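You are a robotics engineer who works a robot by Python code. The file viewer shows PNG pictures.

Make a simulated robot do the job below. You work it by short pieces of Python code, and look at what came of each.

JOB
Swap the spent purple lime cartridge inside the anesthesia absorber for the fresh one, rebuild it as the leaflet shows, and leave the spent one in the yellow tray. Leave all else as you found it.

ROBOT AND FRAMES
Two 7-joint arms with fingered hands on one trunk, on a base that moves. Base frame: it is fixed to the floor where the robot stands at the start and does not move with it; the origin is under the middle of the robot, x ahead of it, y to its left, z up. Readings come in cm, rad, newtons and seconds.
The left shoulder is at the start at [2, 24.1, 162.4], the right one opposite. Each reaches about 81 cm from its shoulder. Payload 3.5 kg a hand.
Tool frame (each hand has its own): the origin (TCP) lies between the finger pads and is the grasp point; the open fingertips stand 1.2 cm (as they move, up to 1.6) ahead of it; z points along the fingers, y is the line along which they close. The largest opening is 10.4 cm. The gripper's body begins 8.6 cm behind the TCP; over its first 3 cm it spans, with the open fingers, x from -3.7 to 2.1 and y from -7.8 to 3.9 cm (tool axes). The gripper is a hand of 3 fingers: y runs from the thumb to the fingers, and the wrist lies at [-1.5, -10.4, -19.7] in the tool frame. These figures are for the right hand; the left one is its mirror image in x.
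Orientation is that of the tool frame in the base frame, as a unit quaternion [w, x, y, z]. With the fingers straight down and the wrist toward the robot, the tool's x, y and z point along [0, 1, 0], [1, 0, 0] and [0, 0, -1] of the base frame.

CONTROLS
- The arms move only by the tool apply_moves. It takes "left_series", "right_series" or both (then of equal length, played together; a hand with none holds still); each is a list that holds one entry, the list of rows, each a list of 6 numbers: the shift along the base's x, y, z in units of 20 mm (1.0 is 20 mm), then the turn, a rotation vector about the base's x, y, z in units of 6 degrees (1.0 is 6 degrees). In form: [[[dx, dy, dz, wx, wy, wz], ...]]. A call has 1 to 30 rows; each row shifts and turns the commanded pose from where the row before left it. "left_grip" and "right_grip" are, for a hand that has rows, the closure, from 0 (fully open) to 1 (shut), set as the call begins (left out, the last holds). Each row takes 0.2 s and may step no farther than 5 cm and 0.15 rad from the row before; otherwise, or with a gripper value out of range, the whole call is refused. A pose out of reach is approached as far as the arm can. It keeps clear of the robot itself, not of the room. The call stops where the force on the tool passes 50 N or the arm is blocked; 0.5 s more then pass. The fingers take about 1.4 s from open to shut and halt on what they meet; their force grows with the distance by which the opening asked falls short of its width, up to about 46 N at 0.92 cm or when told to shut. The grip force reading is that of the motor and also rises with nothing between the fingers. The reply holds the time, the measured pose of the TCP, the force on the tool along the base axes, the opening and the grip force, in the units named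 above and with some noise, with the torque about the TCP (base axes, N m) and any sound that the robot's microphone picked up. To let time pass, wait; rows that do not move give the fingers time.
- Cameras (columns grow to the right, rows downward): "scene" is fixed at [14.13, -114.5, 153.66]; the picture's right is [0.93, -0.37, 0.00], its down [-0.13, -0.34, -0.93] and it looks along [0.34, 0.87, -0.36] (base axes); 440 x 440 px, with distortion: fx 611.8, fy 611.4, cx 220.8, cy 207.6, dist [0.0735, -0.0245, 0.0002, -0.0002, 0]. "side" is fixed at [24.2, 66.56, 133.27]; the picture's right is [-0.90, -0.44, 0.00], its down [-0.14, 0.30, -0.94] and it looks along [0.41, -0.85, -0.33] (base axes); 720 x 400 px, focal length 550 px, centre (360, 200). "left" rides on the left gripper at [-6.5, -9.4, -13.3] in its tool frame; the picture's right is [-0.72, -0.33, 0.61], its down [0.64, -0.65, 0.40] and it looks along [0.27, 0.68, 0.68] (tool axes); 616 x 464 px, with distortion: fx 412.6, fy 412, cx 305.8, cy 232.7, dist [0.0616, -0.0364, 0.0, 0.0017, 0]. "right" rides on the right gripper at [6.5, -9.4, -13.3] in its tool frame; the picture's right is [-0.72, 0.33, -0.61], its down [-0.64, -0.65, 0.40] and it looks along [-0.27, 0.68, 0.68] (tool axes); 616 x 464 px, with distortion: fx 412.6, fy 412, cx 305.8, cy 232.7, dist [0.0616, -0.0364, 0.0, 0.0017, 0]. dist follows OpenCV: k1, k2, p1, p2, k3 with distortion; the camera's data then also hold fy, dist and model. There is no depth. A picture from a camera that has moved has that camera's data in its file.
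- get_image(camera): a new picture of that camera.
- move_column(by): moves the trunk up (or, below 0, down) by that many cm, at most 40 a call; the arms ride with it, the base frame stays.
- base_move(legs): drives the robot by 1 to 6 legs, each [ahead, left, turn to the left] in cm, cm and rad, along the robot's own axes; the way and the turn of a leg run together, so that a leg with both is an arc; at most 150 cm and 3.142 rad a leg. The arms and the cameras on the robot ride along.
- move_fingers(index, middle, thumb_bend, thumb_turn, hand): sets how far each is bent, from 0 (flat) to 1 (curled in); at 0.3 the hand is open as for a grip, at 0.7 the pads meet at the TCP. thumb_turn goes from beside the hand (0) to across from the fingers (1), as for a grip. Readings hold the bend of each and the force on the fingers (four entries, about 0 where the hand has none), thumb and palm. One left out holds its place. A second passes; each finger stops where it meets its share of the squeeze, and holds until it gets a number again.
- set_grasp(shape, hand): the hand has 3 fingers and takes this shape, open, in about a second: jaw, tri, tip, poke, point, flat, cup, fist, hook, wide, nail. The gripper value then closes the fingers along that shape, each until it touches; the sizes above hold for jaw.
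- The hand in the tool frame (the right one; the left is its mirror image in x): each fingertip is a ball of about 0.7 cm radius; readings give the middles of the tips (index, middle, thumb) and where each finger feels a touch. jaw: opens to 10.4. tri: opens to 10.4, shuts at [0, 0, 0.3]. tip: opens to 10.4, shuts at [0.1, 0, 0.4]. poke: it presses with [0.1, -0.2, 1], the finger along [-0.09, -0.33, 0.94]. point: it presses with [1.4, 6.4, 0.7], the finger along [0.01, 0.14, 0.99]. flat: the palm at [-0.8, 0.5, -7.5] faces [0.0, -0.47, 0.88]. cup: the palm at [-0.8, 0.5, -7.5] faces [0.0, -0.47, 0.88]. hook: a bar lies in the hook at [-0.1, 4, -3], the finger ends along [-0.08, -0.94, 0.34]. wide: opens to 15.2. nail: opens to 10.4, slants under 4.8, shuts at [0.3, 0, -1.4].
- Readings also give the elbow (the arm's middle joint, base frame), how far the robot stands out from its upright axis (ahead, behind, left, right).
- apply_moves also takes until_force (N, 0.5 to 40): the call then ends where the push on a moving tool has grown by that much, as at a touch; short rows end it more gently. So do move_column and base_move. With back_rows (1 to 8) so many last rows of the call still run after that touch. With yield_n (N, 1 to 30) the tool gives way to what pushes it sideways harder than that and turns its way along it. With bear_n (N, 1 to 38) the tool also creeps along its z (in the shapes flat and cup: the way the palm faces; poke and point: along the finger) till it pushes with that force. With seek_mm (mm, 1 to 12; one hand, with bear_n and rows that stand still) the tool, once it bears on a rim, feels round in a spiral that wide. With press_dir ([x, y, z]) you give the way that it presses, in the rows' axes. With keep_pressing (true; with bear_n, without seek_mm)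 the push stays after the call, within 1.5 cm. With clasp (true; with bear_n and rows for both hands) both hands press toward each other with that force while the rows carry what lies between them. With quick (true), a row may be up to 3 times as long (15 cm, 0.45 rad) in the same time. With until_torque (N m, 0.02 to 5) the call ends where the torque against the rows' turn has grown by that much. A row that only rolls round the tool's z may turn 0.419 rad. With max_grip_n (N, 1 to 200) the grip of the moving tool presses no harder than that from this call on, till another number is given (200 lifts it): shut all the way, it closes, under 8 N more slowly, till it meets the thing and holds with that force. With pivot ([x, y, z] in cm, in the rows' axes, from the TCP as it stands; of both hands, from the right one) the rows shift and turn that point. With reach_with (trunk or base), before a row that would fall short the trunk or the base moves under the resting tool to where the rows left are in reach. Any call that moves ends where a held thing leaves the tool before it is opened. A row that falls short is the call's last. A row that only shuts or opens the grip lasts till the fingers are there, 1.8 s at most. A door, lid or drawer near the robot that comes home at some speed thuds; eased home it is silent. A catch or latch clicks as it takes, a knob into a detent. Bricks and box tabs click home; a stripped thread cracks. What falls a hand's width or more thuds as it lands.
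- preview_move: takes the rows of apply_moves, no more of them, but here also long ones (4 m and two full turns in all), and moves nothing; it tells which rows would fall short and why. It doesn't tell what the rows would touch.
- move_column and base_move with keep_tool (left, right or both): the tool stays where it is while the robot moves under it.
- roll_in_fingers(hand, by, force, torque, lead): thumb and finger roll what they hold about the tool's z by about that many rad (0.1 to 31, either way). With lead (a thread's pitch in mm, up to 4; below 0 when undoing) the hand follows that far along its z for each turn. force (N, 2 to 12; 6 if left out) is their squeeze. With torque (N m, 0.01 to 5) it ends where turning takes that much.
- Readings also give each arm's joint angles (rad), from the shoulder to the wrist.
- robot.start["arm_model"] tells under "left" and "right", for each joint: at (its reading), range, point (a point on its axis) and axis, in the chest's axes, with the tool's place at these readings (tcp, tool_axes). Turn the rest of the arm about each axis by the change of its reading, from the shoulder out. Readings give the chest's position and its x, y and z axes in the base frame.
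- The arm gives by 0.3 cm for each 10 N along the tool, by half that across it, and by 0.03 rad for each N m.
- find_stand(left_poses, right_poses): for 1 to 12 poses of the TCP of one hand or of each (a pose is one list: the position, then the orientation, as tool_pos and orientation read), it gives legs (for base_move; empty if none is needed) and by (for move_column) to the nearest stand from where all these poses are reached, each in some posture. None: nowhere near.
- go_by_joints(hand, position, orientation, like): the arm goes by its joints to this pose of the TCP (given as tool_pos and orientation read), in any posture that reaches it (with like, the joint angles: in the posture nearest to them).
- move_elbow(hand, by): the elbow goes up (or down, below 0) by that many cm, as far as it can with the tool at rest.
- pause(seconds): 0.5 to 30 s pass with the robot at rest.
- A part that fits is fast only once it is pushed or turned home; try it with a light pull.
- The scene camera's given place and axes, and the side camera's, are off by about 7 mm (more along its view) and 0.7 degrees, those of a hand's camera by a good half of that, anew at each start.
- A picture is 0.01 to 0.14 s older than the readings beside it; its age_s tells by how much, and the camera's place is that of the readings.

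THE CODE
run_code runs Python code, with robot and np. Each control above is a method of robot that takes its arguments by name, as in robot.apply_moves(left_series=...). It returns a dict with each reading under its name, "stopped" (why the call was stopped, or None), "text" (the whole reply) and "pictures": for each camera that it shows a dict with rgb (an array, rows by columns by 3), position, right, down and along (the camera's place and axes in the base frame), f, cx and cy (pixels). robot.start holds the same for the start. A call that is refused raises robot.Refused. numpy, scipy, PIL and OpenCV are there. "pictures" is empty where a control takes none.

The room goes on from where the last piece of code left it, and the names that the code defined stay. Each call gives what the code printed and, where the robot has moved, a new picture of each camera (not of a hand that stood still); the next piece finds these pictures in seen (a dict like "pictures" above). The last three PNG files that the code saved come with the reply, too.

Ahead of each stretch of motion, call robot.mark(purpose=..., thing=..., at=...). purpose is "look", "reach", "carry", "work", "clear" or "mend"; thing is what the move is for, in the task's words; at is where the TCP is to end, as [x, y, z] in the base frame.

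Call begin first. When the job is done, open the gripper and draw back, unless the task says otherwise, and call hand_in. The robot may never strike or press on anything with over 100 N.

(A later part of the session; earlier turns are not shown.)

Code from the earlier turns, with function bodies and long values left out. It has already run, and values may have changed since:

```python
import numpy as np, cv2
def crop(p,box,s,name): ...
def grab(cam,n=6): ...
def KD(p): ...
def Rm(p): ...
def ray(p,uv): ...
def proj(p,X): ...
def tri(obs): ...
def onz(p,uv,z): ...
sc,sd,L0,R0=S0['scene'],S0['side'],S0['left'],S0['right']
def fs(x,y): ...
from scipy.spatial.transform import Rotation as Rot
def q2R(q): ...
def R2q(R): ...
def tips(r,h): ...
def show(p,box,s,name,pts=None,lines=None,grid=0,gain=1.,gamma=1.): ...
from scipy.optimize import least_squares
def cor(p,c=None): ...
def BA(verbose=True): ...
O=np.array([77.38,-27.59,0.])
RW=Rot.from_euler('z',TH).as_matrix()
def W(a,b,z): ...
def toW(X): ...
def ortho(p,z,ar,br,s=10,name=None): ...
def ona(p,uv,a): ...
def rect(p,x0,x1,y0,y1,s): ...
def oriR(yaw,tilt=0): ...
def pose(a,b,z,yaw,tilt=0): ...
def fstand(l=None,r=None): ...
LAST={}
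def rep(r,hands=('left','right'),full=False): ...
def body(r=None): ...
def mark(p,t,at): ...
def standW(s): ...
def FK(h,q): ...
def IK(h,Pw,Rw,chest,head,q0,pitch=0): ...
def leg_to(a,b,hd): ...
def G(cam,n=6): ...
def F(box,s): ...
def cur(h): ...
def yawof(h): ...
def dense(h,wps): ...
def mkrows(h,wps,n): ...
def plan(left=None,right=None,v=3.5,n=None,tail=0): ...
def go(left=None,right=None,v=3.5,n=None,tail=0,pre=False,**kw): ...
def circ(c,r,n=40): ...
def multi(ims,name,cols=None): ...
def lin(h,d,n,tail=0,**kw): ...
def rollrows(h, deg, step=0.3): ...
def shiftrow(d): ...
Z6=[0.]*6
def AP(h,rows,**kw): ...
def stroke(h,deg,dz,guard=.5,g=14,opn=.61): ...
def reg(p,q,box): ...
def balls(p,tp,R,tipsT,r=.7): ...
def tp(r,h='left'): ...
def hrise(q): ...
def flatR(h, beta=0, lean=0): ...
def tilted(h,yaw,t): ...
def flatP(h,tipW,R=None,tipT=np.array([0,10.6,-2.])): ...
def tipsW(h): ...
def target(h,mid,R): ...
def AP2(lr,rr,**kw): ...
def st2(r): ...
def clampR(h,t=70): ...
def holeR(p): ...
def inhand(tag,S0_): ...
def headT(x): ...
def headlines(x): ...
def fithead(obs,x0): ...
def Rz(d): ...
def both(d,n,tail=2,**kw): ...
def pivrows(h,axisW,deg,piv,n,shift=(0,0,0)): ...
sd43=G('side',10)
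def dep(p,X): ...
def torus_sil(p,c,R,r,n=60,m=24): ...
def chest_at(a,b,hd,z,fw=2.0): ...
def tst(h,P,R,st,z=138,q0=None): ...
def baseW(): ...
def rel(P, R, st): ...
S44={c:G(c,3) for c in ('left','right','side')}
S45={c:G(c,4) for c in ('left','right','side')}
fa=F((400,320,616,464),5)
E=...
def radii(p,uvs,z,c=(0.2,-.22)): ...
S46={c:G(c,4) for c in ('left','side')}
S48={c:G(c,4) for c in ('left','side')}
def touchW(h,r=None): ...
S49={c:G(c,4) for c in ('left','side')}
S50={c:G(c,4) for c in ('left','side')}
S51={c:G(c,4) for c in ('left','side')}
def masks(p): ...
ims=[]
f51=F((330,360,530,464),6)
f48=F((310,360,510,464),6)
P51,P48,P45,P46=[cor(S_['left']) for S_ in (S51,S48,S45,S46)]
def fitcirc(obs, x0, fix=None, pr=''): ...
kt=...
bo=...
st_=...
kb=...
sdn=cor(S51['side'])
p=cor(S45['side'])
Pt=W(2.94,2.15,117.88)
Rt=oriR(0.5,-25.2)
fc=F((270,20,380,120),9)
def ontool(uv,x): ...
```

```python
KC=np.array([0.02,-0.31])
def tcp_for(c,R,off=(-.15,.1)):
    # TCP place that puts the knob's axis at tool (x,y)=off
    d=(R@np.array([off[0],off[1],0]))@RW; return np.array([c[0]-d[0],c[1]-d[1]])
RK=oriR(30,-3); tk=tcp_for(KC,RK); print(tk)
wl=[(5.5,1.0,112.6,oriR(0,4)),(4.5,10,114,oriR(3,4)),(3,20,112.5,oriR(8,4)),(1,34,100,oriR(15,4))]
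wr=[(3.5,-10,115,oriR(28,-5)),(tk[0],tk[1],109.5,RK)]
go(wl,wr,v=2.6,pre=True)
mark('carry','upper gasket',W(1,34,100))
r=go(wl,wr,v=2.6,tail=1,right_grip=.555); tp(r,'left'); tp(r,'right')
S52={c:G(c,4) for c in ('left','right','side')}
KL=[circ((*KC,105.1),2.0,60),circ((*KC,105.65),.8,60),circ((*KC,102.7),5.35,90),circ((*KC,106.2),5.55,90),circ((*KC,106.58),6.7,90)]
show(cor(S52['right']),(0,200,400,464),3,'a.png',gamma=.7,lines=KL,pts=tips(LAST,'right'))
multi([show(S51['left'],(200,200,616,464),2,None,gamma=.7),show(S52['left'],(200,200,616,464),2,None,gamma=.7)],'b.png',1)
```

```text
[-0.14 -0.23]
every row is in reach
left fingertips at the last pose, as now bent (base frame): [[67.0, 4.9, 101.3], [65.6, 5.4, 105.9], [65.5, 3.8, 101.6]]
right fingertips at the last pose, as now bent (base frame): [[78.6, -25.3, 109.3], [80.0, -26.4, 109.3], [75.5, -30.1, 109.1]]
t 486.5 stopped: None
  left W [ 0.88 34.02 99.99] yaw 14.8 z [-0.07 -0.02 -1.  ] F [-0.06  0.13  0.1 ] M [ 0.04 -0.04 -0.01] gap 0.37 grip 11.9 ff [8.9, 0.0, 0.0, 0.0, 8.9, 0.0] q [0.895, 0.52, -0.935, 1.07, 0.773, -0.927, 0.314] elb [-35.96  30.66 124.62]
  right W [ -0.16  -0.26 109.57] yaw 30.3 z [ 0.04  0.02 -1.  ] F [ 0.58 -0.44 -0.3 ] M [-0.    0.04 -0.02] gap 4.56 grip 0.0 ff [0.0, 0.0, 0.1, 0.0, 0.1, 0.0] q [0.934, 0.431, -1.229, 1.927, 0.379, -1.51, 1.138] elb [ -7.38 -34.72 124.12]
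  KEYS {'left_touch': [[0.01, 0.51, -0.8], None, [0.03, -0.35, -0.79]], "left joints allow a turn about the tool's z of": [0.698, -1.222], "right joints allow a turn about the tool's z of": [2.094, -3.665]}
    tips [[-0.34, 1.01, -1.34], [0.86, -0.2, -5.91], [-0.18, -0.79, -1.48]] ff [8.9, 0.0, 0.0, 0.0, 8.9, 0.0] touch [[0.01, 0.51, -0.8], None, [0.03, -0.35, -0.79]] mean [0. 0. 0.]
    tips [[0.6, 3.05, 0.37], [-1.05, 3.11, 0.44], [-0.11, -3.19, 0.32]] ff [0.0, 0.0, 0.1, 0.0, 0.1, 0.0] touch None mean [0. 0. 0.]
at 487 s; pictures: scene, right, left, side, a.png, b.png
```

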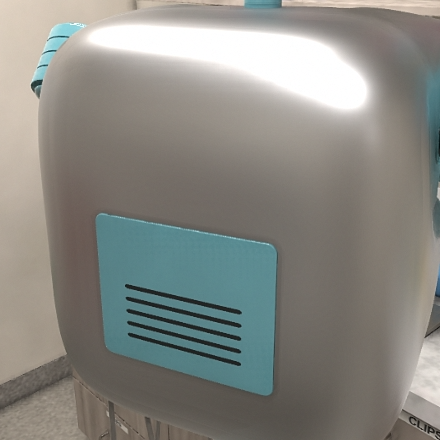

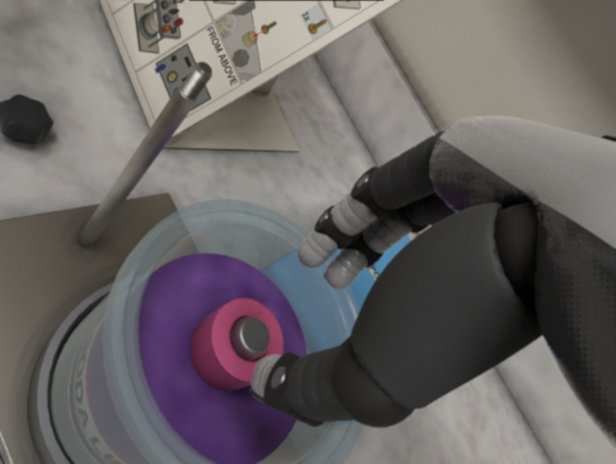

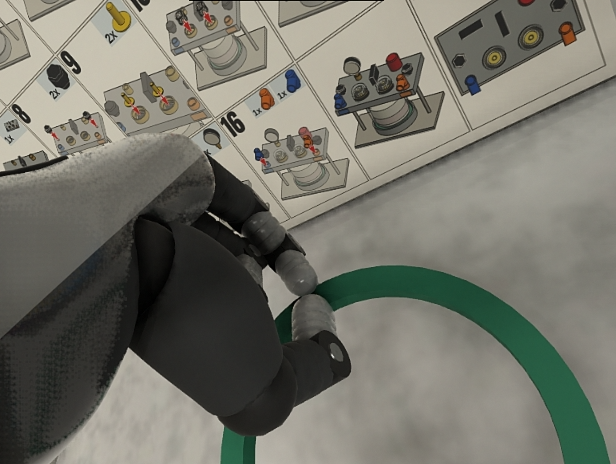

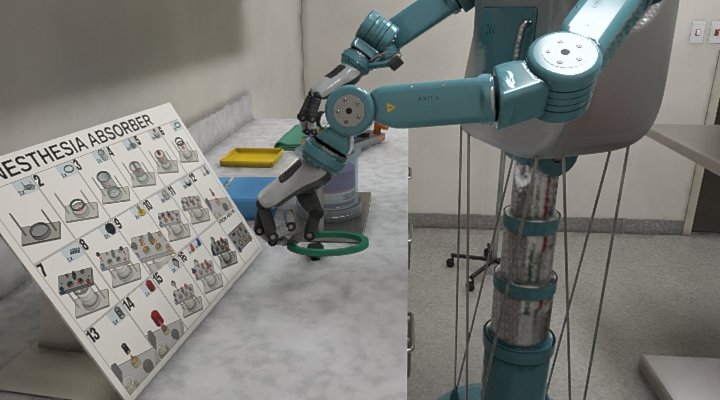

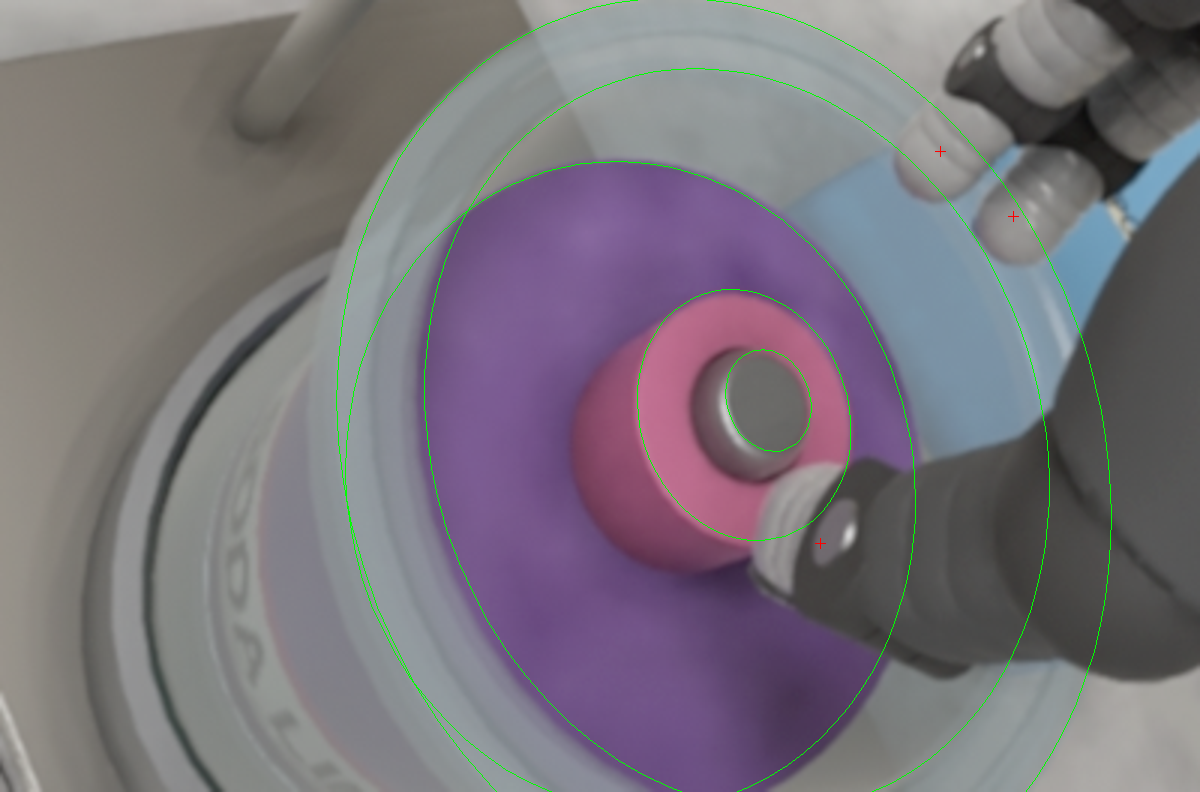

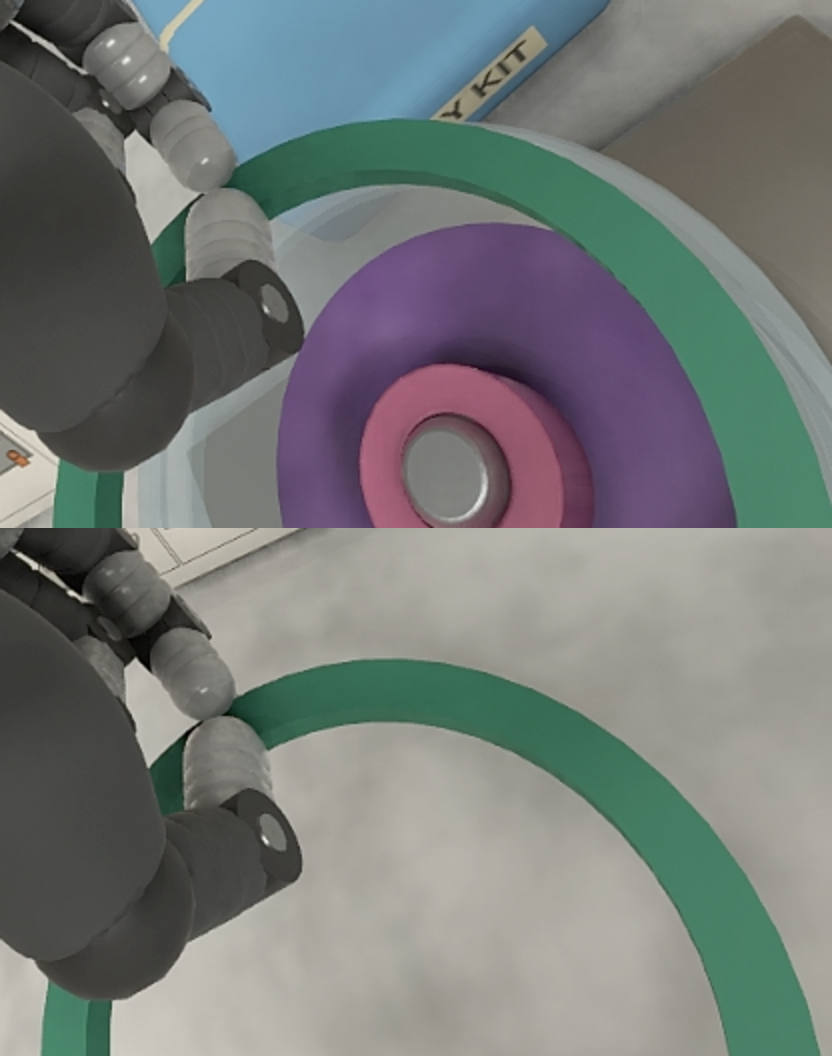

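```python
mark('reach','spent purple lime cartridge',W(tk[0],tk[1],104.4))
p0=cur('right')[0]; d=np.array([tk[0],tk[1],104.4])-p0
r=AP('right',[shiftrow(d*k) for k in (.08,.12,.12,.12,.12,.11,.1,.09,.08,.06)],until_force=4); tp(r,'right')
if not r['stopped']:
    r=AP('right',[Z6]*3,grip=1.,max_grip_n=25); tp(r,'right'); print(tipsW('right'),touchW('right',r))
S53={c:G(c,3) for c in ('left','right')}
show(cor(S53['right']),(100,150,450,450),3,'a.png',gamma=.7,lines=KL,pts=tips(LAST,'right'))
def ringpx(p):
    m=masks(p)['green'].astype(float); out=[]
    for (sl,ax) in (((slice(240,330),slice(385,395)),0),((slice(440,450),slice(500,616)),1),((slice(450,460),slice(200,280)),1)):
        a=m[sl]; 
        if ax==0: w=a.mean(1); out.append(sl[0].start+(w*np.arange(len(w))).sum()/max(w.sum(),1e-6))
        else: w=a.mean(0); out.append(sl[1].start+(w*np.arange(len(w))).sum()/max(w.sum(),1e-6))
    return np.round(out,1)
print([ringpx(S_['left']) for S_ in (S49,S50,S51,S52,S53)])
```

```text
t489.1 [ -0.25  -0.26 104.3 ] yaw 30.3 F [ 0.   0.  -0.3] M [ 0.04  0.01 -0.01] gap 4.56 g 0.0 q [ 0.86  0.43 -1.29  1.84  0.29 -1.39  1.17]   []
    tips [[0.6, 3.05, 0.37], [-1.05, 3.11, 0.44], [-0.11, -3.19, 0.32]] ff [0.0, 0.0, 0.0, 0.0, 0.1, 0.1] touch None mean [0. 0. 0.]
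t490.4 [ -0.26  -0.22 104.29] yaw 30.3 F [ 0.49  0.99 -0.6 ] M [-0.03  0.01  0.01] gap 3.36 g 17.3 q [ 0.86  0.43 -1.29  1.84  0.29 -1.39  1.17]   []
    tips [[0.67, 2.39, 0.4], [-1.1, 2.55, 0.34], [0.05, -2.22, 0.31]] ff [10.6, 5.6, 0.0, 0.0, 14.5, 0.0] touch [[0.45, 2.15, 0.47], [-0.92, 1.97, 0.22], [0.02, -1.7, 0.34]] mean [0.43 0.69 0.22]
[[  1.48   1.57 104.01]
 [  2.51   0.12 104.08]
 [ -2.18  -1.29 103.87]] [array([  1.39,   1.26, 103.93]), array([  1.91,  -0.02, 104.17]), array([ -1.72,  -1.05, 103.87])]
[array([269.9, 573.7, 237.6]), array([270.1, 593.5, 250.9]), array([275.8, 588.8, 243.5]), array([281. , 582.4, 237.5]), array([278.6, 586.6, 227.7])]
at 490 s; pictures: scene, right, side, a.png
```

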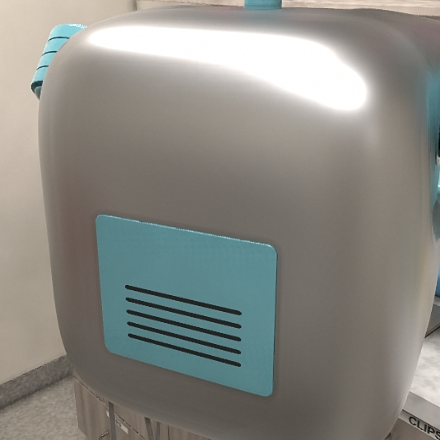

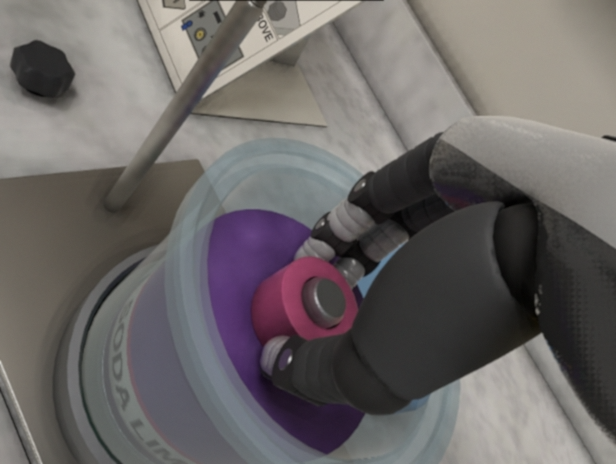

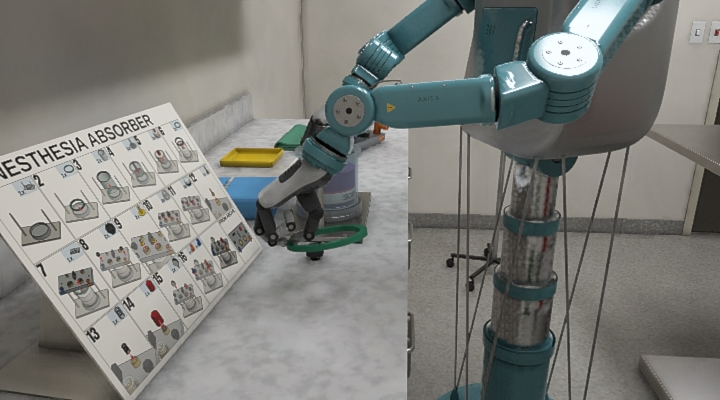

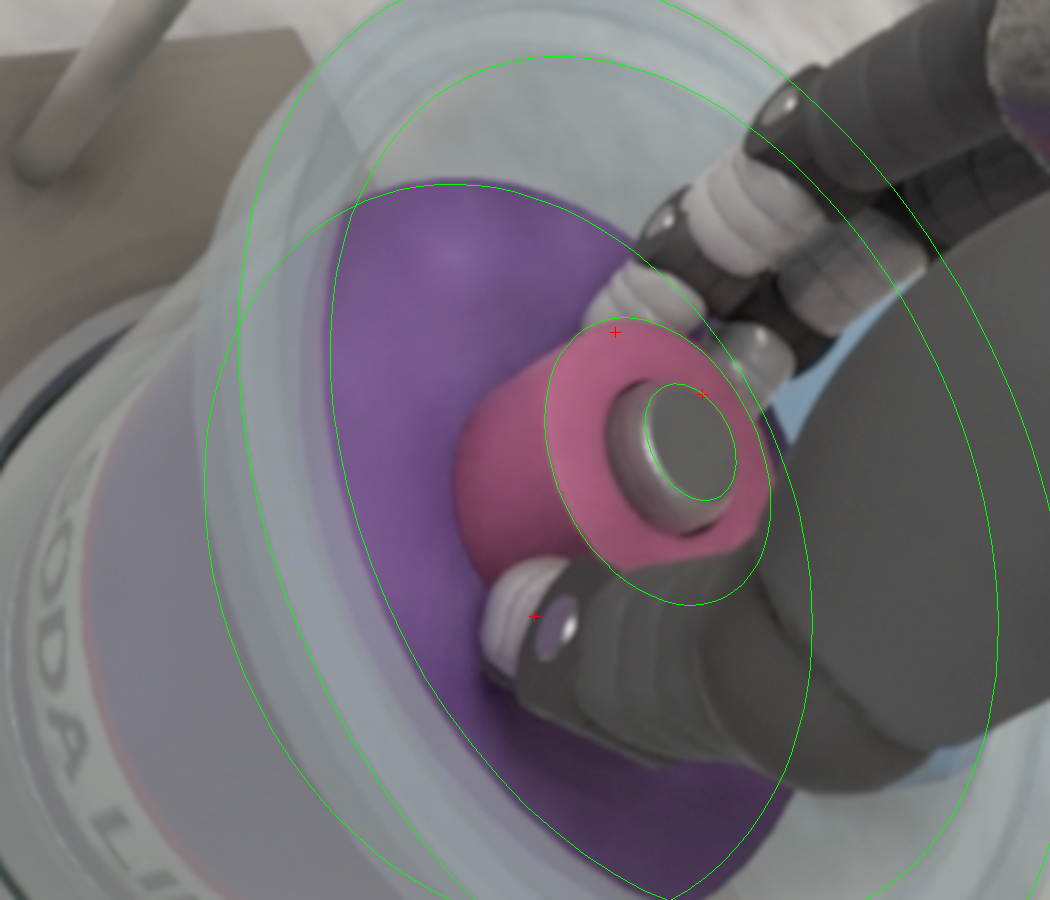

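```python
S53['side']=G('side',3); 
rep(robot.get_image('left') if False else r,['left']) if False else None
def ringpts(x,r,dz,n=120):
    Rr=Rot.from_rotvec(np.radians([x[3],x[4],0])).as_matrix(); t=np.linspace(0,2*np.pi,n)
    P=np.c_[r*np.cos(t),r*np.sin(t),dz+0*t]@Rr.T+np.array(x[:3]); return P@RW.T+O
RI,RO,RH=5.08,6.08,.75
def ringlines(x): return [ringpts(x,r_,dz) for r_ in (RI,RO) for dz in (RH/2,-RH/2)]
def ringmask(p,x,shape,ss=3):
    m=np.zeros((shape[0]*ss,shape[1]*ss),np.uint8); L=[(proj(p,l)+.5)*ss-.5 for l in ringlines(x)]
    for i in range(len(L[0])-1):
        q=np.array([l[k] for l in L for k in (i,i+1)]); 
        cv2.fillConvexPoly(m,np.round(cv2.convexHull(q.astype(np.float32))*16).astype(np.int32),255,cv2.LINE_8,4)
    return cv2.resize(m,(shape[1],shape[0]),interpolation=cv2.INTER_AREA)/255.
from scipy.optimize import minimize
def fitring(ps,x0,valid=None):
    ms=[cv2.GaussianBlur(masks(p)['green'].astype(np.float32),(0,0),1.2) for p in ps]
    def f(x):
        e=0
        for p,m,v in zip(ps,ms,valid):
            k=cv2.GaussianBlur(ringmask(p,x,m.shape,2).astype(np.float32),(0,0),1.2); e+=(np.abs(k-m)*v).sum()/((m*v).sum()+1)
        return e
    x0=np.array(x0,float); sim=np.vstack([x0]+[x0+np.eye(5)[i]*[.4,.4,.4,5,5][i] for i in range(5)])
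    s=minimize(f,x0,method='Nelder-Mead',options=dict(initial_simplex=sim,xatol=.02,fatol=1e-3,maxfev=350)); print('ring',np.round(s.x,2),s.fun); return s.x
vL=np.ones((464,616)); vL[:,:345]=0; vL[445:,:345]=1; vL[:200]=0
vS=np.zeros((400,720)); vS[215:275,322:385]=1; vS[245:275,280:385]=1
pl,ps_=cor(S53['left']),cor(S53['side'])
xr=fitring([pl,ps_],(-4.2,32.6,100.8,-10,3),[vL,vS])
multi([show(pl,(200,200,616,464),2,None,gamma=.7,lines=ringlines(xr)),show(ps_,(250,190,390,280),6,None,lines=ringlines(xr))],'b.png',1)
```

```text
ring [ -4.28  32.39 101.26   9.78   9.81] 0.16030212142671005
at 490 s; pictures: b.png
```

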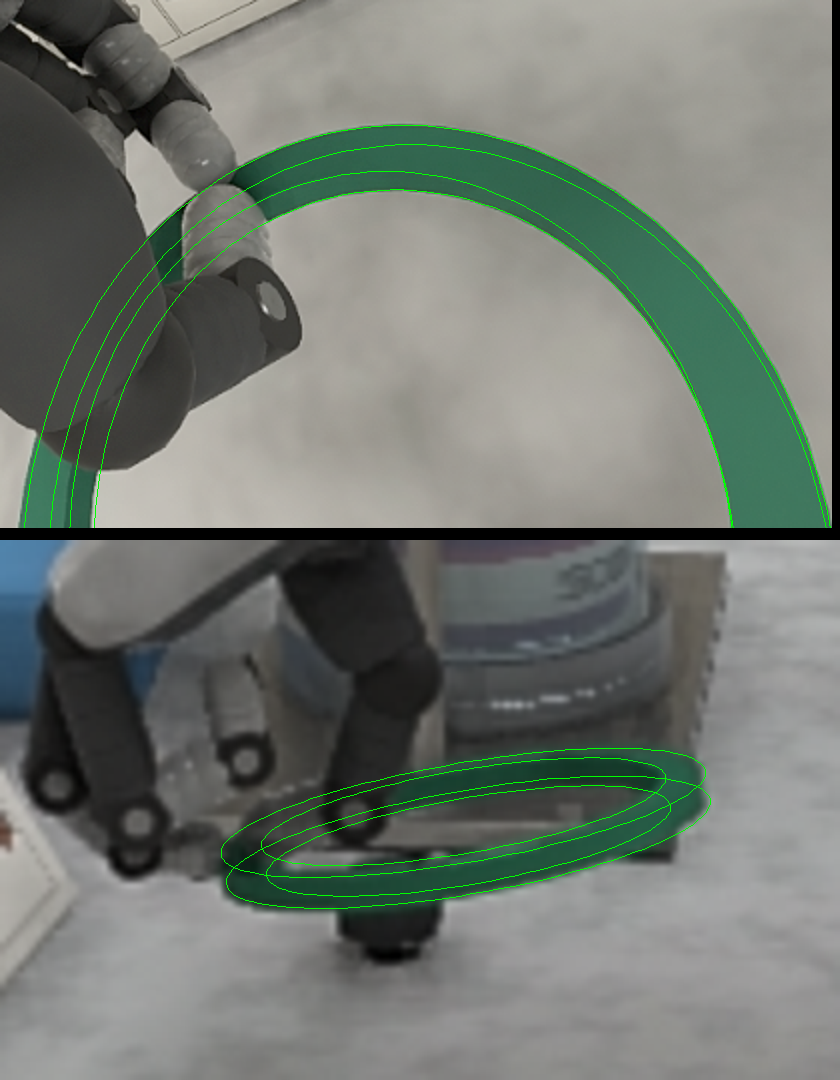

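```python
mark('carry','upper gasket',W(1.0,34,91.9))
r=go(left=[(1.0,34,93.3,oriR(15,-3))],v=1.3)
r=AP('left',[shiftrow((0,0,-.2))]*9,until_force=1.5); tp(r); print(touchW('left',r))
S54={c:G(c,2) for c in ('left','side')}
pl,ps_=cor(S54['left']),cor(S54['side'])
multi([show(pl,(200,200,616,464),2,None,gamma=.7,lines=ringlines((-4.3,32.4,92.43,0,0))),show(ps_,(250,220,390,310),6,None,lines=ringlines((-4.3,32.4,92.43,0,0)))],'b.png',1)
```

```text
t 492.4 stopped: None
  left W [ 1.02 33.95 93.18] yaw 15.2 z [ 0.05  0.01 -1.  ] F [-0.09  0.04 -0.1 ] M [-0.03 -0.01  0.01] gap 0.34 grip 12.1 ff [9.9, 0.0, 0.0, 0.0, 9.8, 0.0] q [0.775, 0.464, -0.925, 0.934, 0.661, -0.62, 0.332] elb [-36.43  28.55 121.55]
  KEYS {'left_touch': [[0.09, 0.57, -0.81], None, [0.16, -0.31, -0.8]], 'right_touch': [[0.35, 2.15, 0.33], [-0.83, 2.01, 0.29], [-0.02, -1.7, 0.27]], "left joints allow a turn about the tool's z of": [0.175, -1.222]}
t494.9 [ 1.27 34.06 91.76] yaw 15.2 F [-0.18 -0.47  0.2 ] M [-0.05 -0.01 -0.03] gap 0.43 g 11.5 q [ 0.78  0.42 -0.93  0.84  0.69 -0.56  0.28] stopped in row 9 (left hand): the force on the tool changed by as much as was asked; the commanded pose now lies on the row's line, as far along as the tool got  []
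    tips [[-0.3, 0.96, -1.23], [0.86, -0.2, -5.91], [-0.2, -0.82, -1.59]] ff [11.9, 0.1, 0.0, 0.1, 11.9, 0.0] touch [[0.04, 0.64, -0.93], None, [0.0, -0.31, -0.99]] mean [0. 0. 0.]
[array([ 1.83, 34.25, 92.72]), None, array([ 0.92, 33.96, 92.73])]
at 495 s; pictures: scene, left, side, b.png
```

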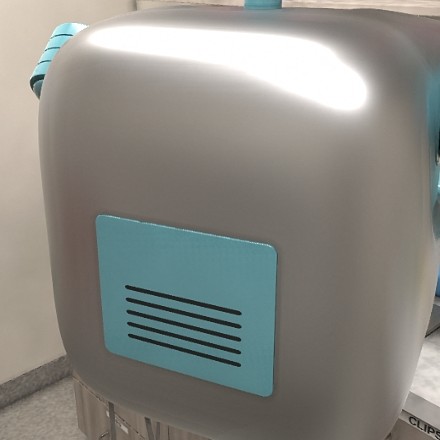

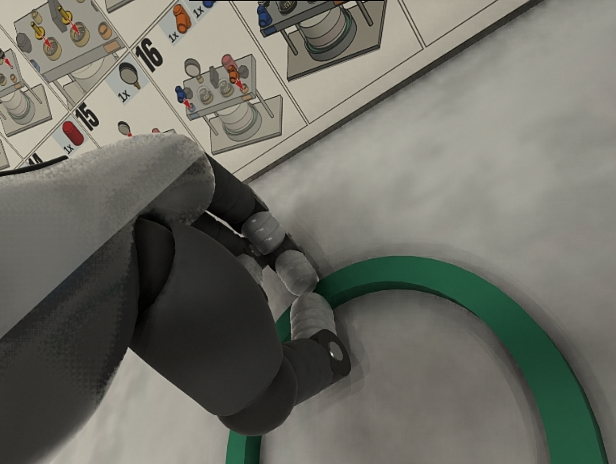

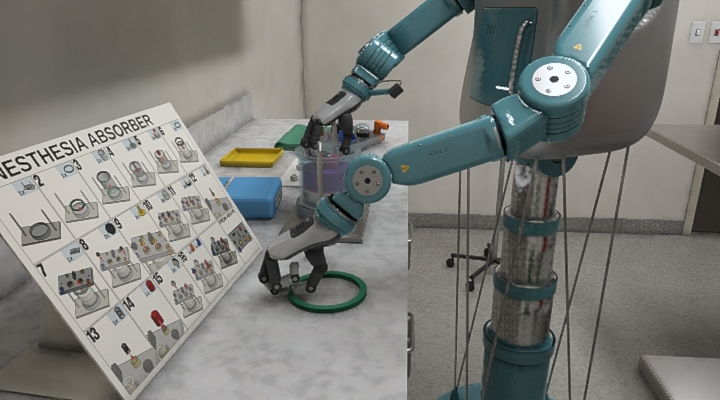

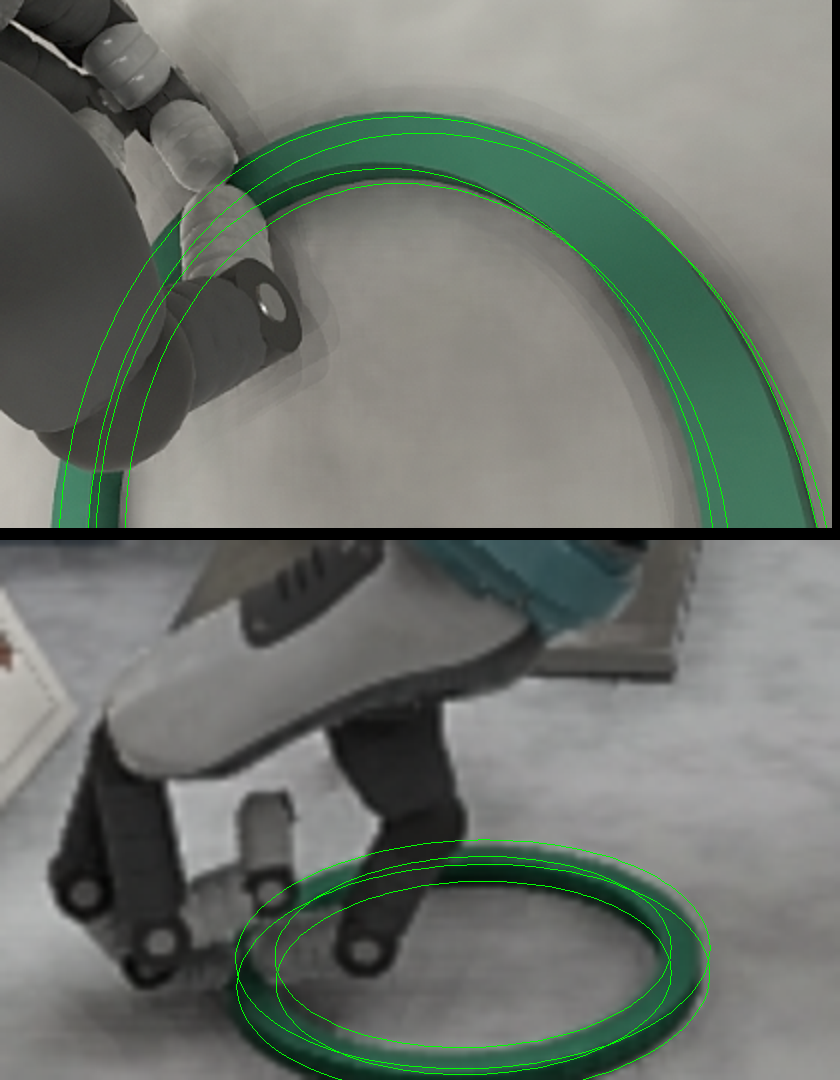

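```python
mark('carry','spent purple lime cartridge',W(-.1,-.25,107.3))
lr=[Z6,Z6]+[shiftrow(np.array([-.08,0,1])*z_) for z_ in (.4,1,1.8,2.4,2.6,2.6,2.4,1.8,1.0)]+[Z6]*2
rr=[shiftrow((0.04,0,z_)) for z_ in (.1,.15,.2,.25)]+[shiftrow((0,0,z_)) for z_ in (.3,.35,.4,.4,.35,.3,.2)]+[Z6]*2
r=AP2(lr,rr,left_grip=.72); tp(r,'right')
S55={c:G(c,3) for c in ('left','right','side')}
multi([show(S53['right'],(100,150,450,450),2.2,None,gamma=.7),show(S55['right'],(100,150,450,450),2.2,None,gamma=.7)],'a.png',2)
```

```text
t497.7  {}
   left [ -0.13  34.06 107.72] z [ 0.05  0.01 -1.  ] F [-0.52 -0.11  0.08] ff [0.0, 0.0] tips [  1.99  34.44 109.08] [ -0.95  34.73 112.49] touch
   right [  0.02  -0.22 107.33] z [ 0.04  0.02 -1.  ] F [-0.2   0.07 -5.59] ff [13.9, 8.2] tips [  1.7    1.47 107.05] [  2.69  -0.08 107.14] touch [  1.54   1.09 107.03] [  2.19  -0.09 107.17] [ -1.45  -1.23 106.94]
    tips [[0.62, 2.29, 0.39], [-1.22, 2.37, 0.31], [0.05, -2.22, 0.31]] ff [13.9, 8.2, 0.0, 0.0, 22.3, 0.0] touch [[0.37, 1.96, 0.39], [-0.98, 1.93, 0.25], [-0.13, -1.8, 0.31]] mean [-0.2   0.07 -5.59]
at 498 s; pictures: scene, right, left, side, a.png
```

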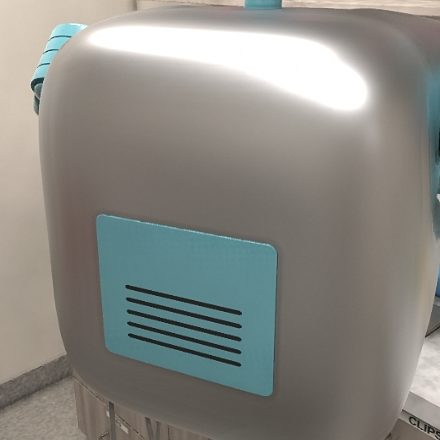

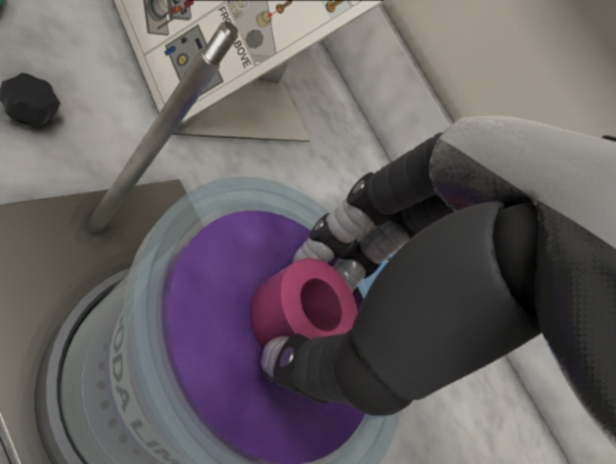

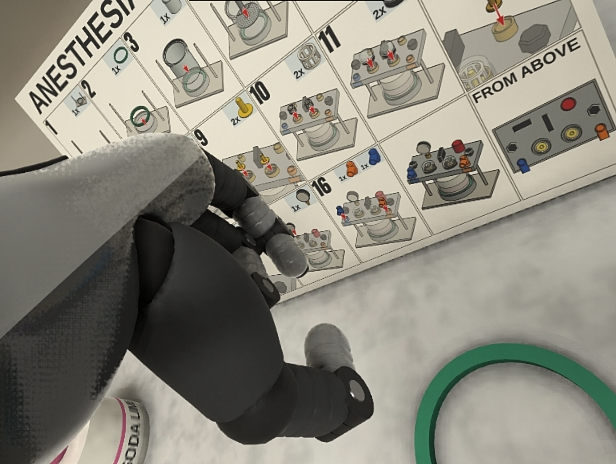

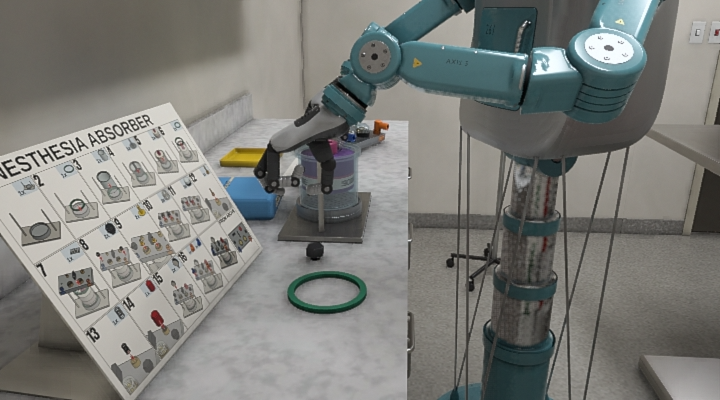

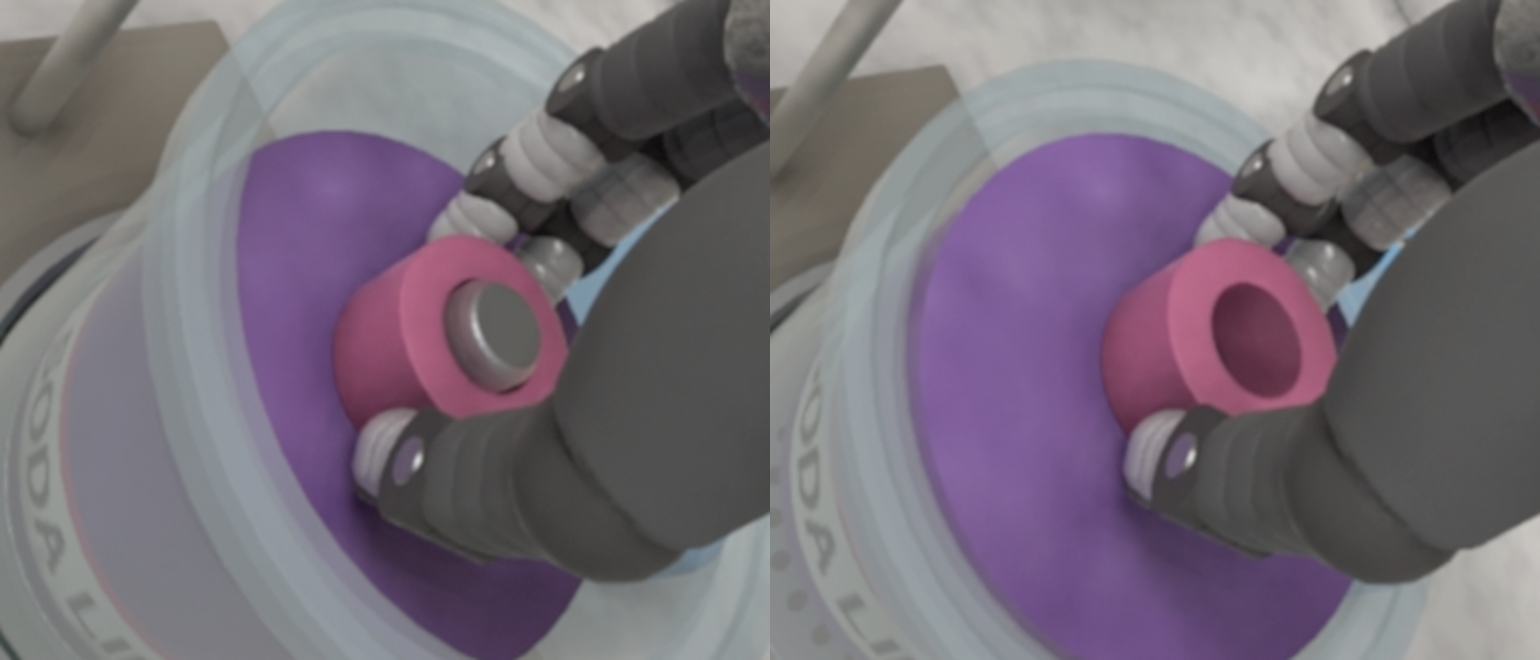

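```python
mark('carry','spent purple lime cartridge',W(0,-.25,117.5))
r=go(right=[(-.05,-.25,117.5,RK)],v=1.1); tp(r,'right')
S56={c:G(c,2) for c in ('right','side')}
print('slip',reg(S53['right'],S55['right'],(245,255,300,335)),reg(S55['right'],S56['right'],(245,255,340,335)))
ims=[ortho(cor(S44['left']),93.55,(16,40),(-55,-31),25),ortho(cor(R0 if 'cam' in R0 else dict(R0,cam='right')),93.55,(16,40),(-55,-31),25),ortho(cor(sd43),93.55,(16,40),(-55,-31),25)]
multi(ims,'a.png',3)
```

```text
t 500.4 stopped: None
  right W [ -0.1   -0.39 117.59] yaw 30.3 z [ 0.04  0.02 -1.  ] F [-0.48 -0.14 -5.5 ] M [ 0.06 -0.02  0.01] gap 2.97 grip 25.0 ff [14.0, 8.4, 0.0, 0.0, 22.2, 0.1] q [1.061, 0.408, -1.122, 2.011, 0.531, -1.691, 1.108] elb [ -5.56 -33.37 127.62]
  KEYS {'right_touch': [[0.4, 2.01, 0.4], [-1.01, 2.05, 0.3], [-0.1, -1.8, 0.27]], "right joints allow a turn about the tool's z of": [1.92, -3.84]}
    tips [[0.62, 2.29, 0.39], [-1.22, 2.37, 0.31], [-0.13, -2.19, 0.28]] ff [14.0, 8.4, 0.0, 0.0, 22.2, 0.1] touch [[0.4, 2.01, 0.4], [-1.01, 2.05, 0.3], [-0.1, -1.8, 0.27]] mean [0. 0. 0.]
slip [-0.56  1.63] [0.01 0.34]
at 500 s; pictures: scene, right, side, a.png
```

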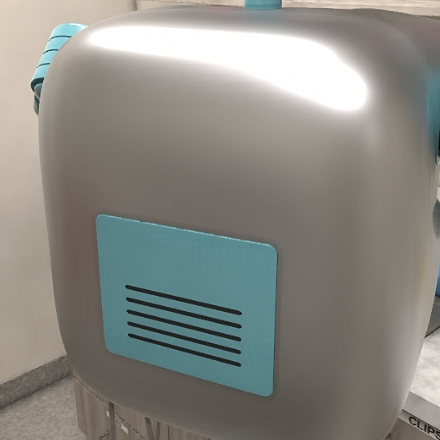

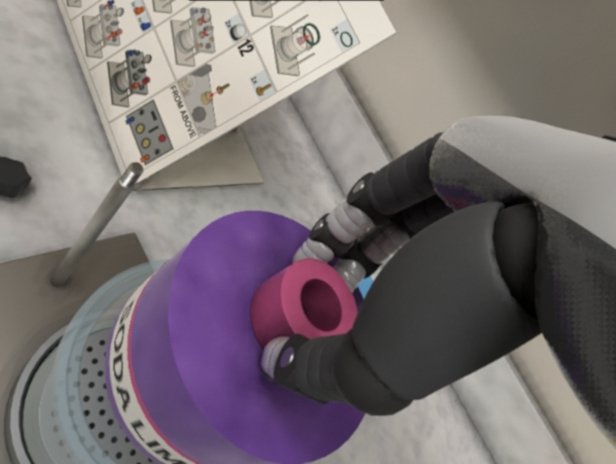

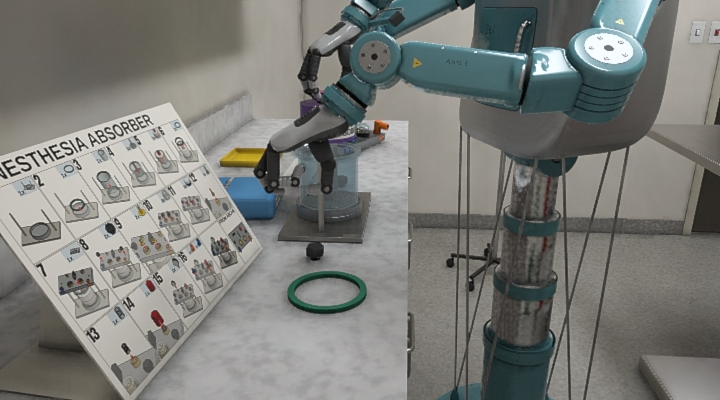

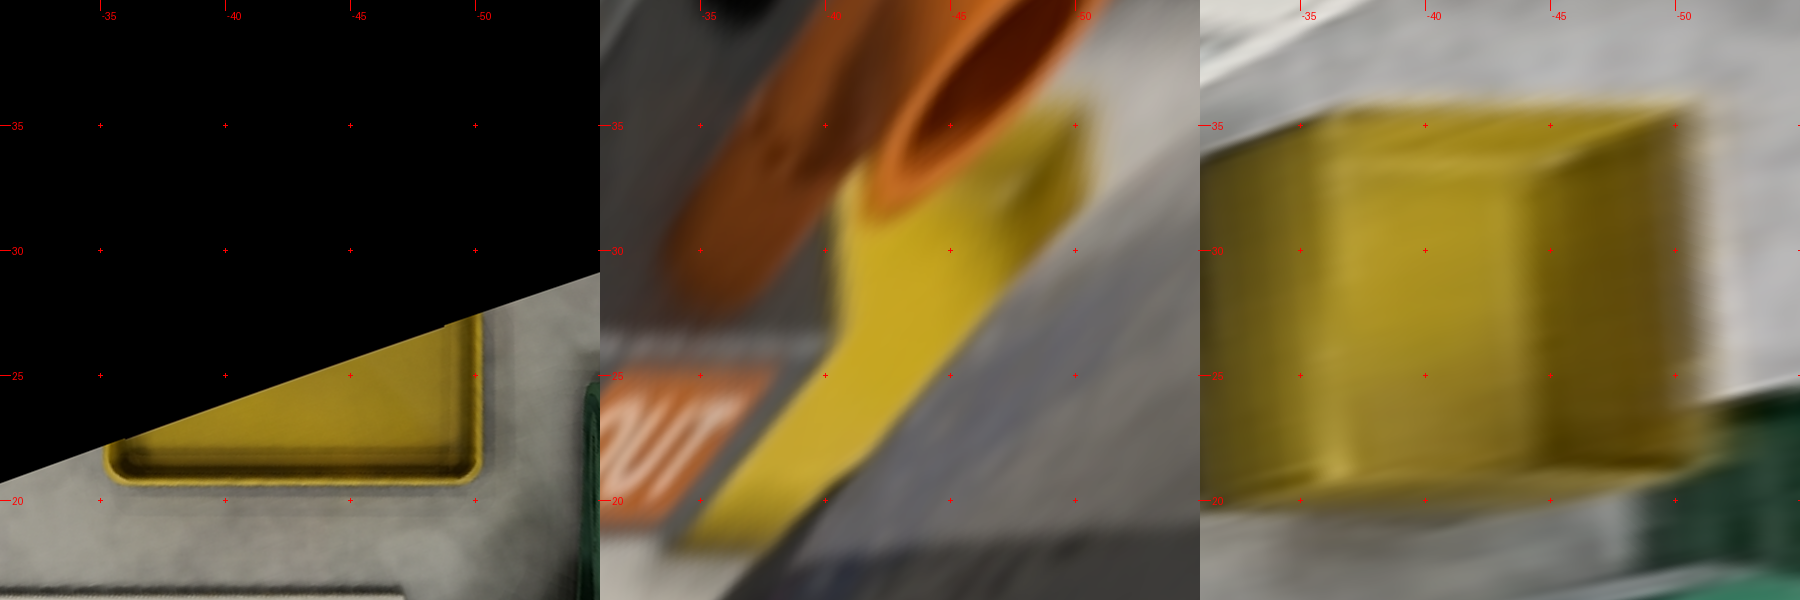

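```python
RT=oriR(-5,-3); tt=tcp_for((28.2,-42.7),RT,(-.15,.1))
wr=[(7,-3.5,118.3,oriR(25,-3)),(16,-15,115.5,oriR(15,-3)),(25,-34,110,oriR(2,-3)),(tt[0],tt[1],104.0,RT)]
go(right=wr,v=3,pre=True)
mark('carry','spent purple lime cartridge',W(tt[0],tt[1],101.4))
r=go(right=wr,v=3,tail=1); tp(r,'right')
S57={c:G(c,3) for c in ('right','side')}
print('slip',reg(S56['right'],S57['right'],(255,265,340,335)))
def box(a0,a1,b0,b1,z): 
    P=[(a0,b0),(a1,b0),(a1,b1),(a0,b1),(a0,b0)]; return np.vstack([np.linspace(W(*P[i],z),W(*P[i+1],z),15) for i in range(4)])
TL=[box(20.6,35.8,-35.1,-50.3,93.55)]
show(cor(S57['right']),(0,100,500,464),2.2,'a.png',lines=TL,gamma=.8)
show(cor(S57['side']),(200,90,320,180),8,'b.png',lines=TL+[circ((28.2,-42.7,95.0),5.37)])
```

```text
every row is in reach
right fingertips at the last pose, as now bent (base frame): [[121.0, -55.8, 103.7], [121.6, -57.5, 103.8], [116.8, -57.7, 103.5]]
t 505.3 stopped: None
  right W [ 28.11 -42.6  103.81] yaw -5.4 z [ 0.05 -0.01 -1.  ] F [ 0.95 -0.58 -6.  ] M [0.03 0.04 0.  ] gap 2.96 grip 24.7 ff [15.8, 9.6, 0.0, 0.0, 22.6, 0.0] q [0.826, 0.96, -0.869, 1.052, 0.778, -0.796, 0.663] elb [ -9.84 -50.02 128.77]
  KEYS {'right_touch': [[0.52, 1.91, 0.31], [-0.79, 2.09, 0.28], [0.15, -1.8, 0.25]], "right joints allow a turn about the tool's z of": [1.222, -0.349]}
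    tips [[0.72, 2.39, 0.42], [-1.13, 2.48, 0.37], [0.08, -2.17, 0.28]] ff [15.8, 9.6, 0.0, 0.0, 22.6, 0.0] touch [[0.52, 1.91, 0.31], [-0.79, 2.09, 0.28], [0.15, -1.8, 0.25]] mean [0. 0. 0.]
slip [-1.97 -0.28]
at 505 s; pictures: scene, right, side, a.png, b.png
```

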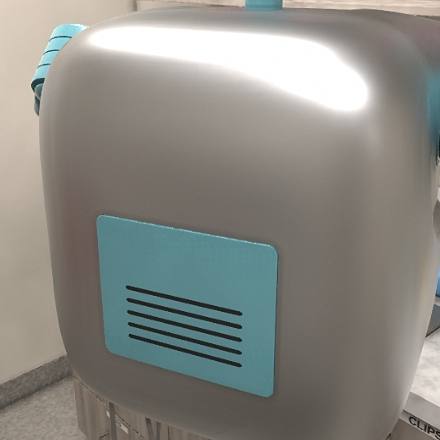

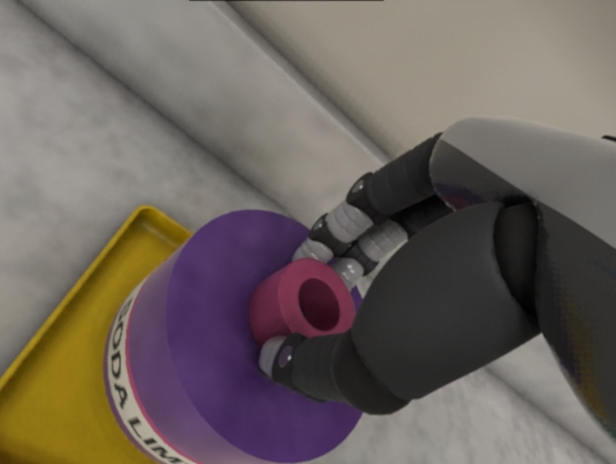

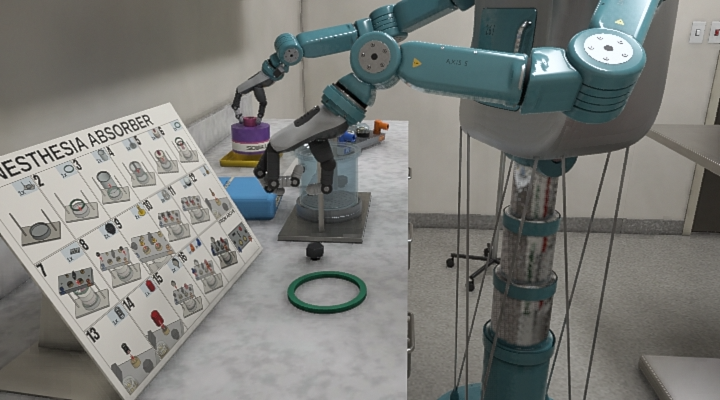

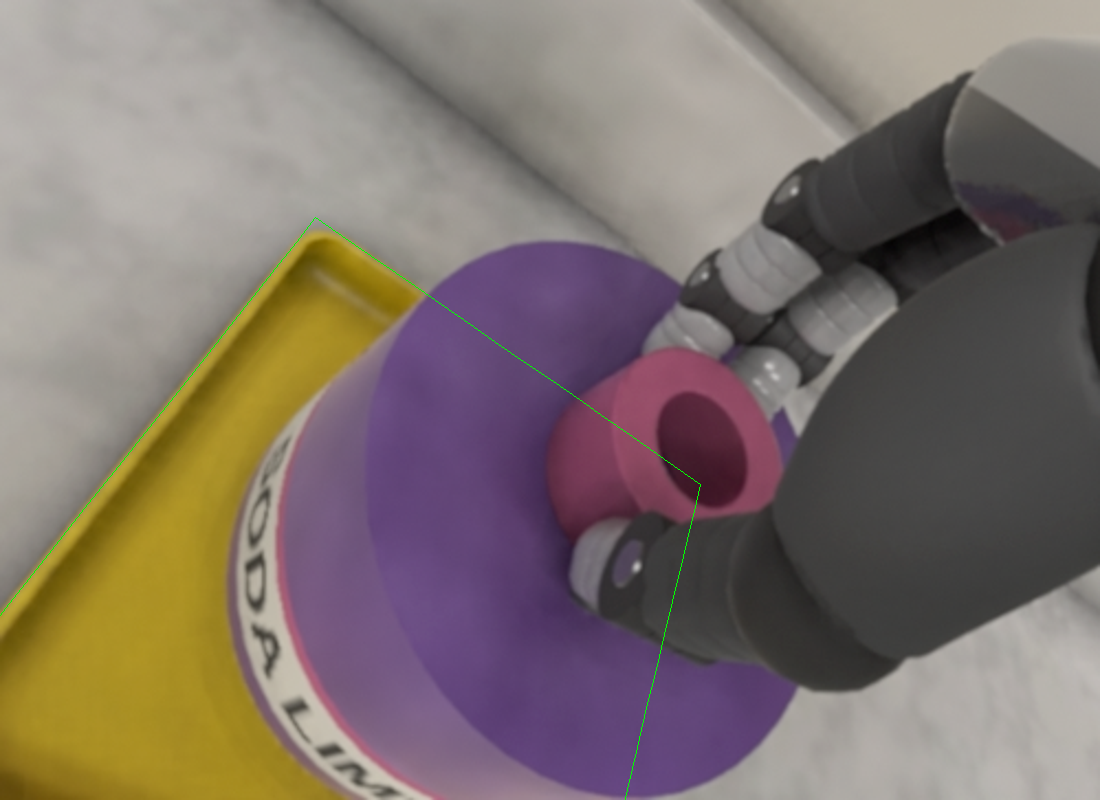

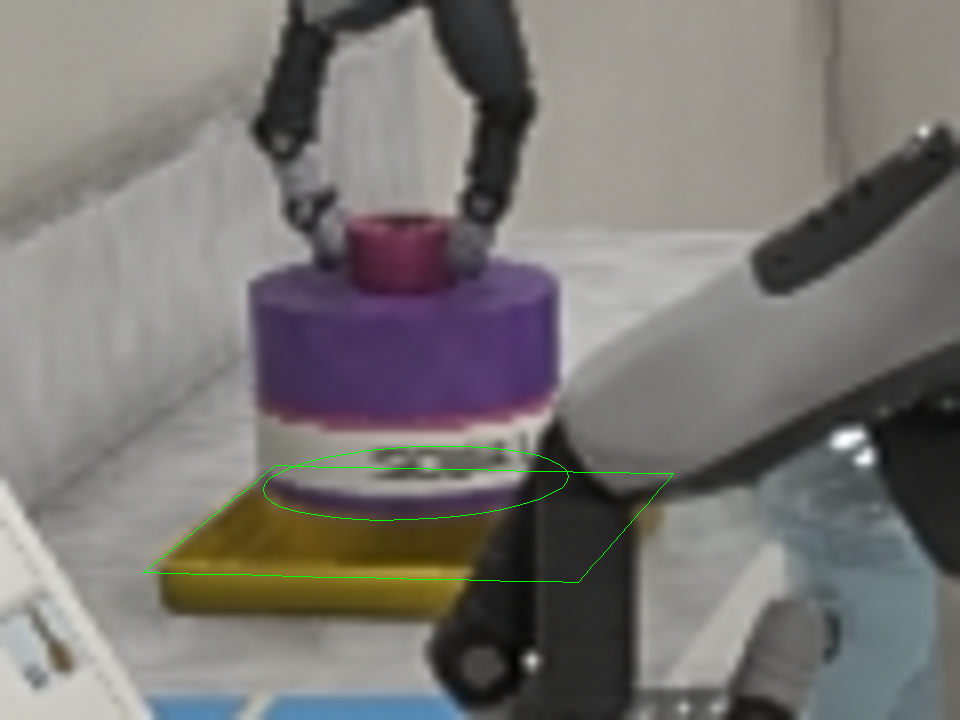

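```python
r=AP('right',[shiftrow((0,0,-z_)) for z_ in (.3,.4,.4,.4,.3,.25,.2,.2,.15,.15,.15,.15,.15,.15,.15)],until_force=5); tp(r,'right')
```

```text
t508.6 [ 28.03 -42.38 100.97] yaw -5.6 F [ 0.04 -0.45 -3.6 ] M [0.02 0.13 0.  ] gap 2.97 g 24.9 q [ 0.81  0.9  -0.87  0.96  0.77 -0.73  0.64] stopped in row 14 (right hand): the force on the tool changed by as much as was asked; the commanded pose now lies on the row's line, as far along as the tool got  []
    tips [[0.57, 2.24, 0.45], [-1.13, 2.48, 0.37], [0.02, -2.13, 0.36]] ff [16.8, 11.3, 0.0, 0.0, 24.0, 0.1] touch [[0.4, 2.0, 0.35], [-0.94, 1.96, 0.27], [-0.02, -1.82, 0.3]] mean [0. 0. 0.]
at 509 s; pictures: scene, right, side
```

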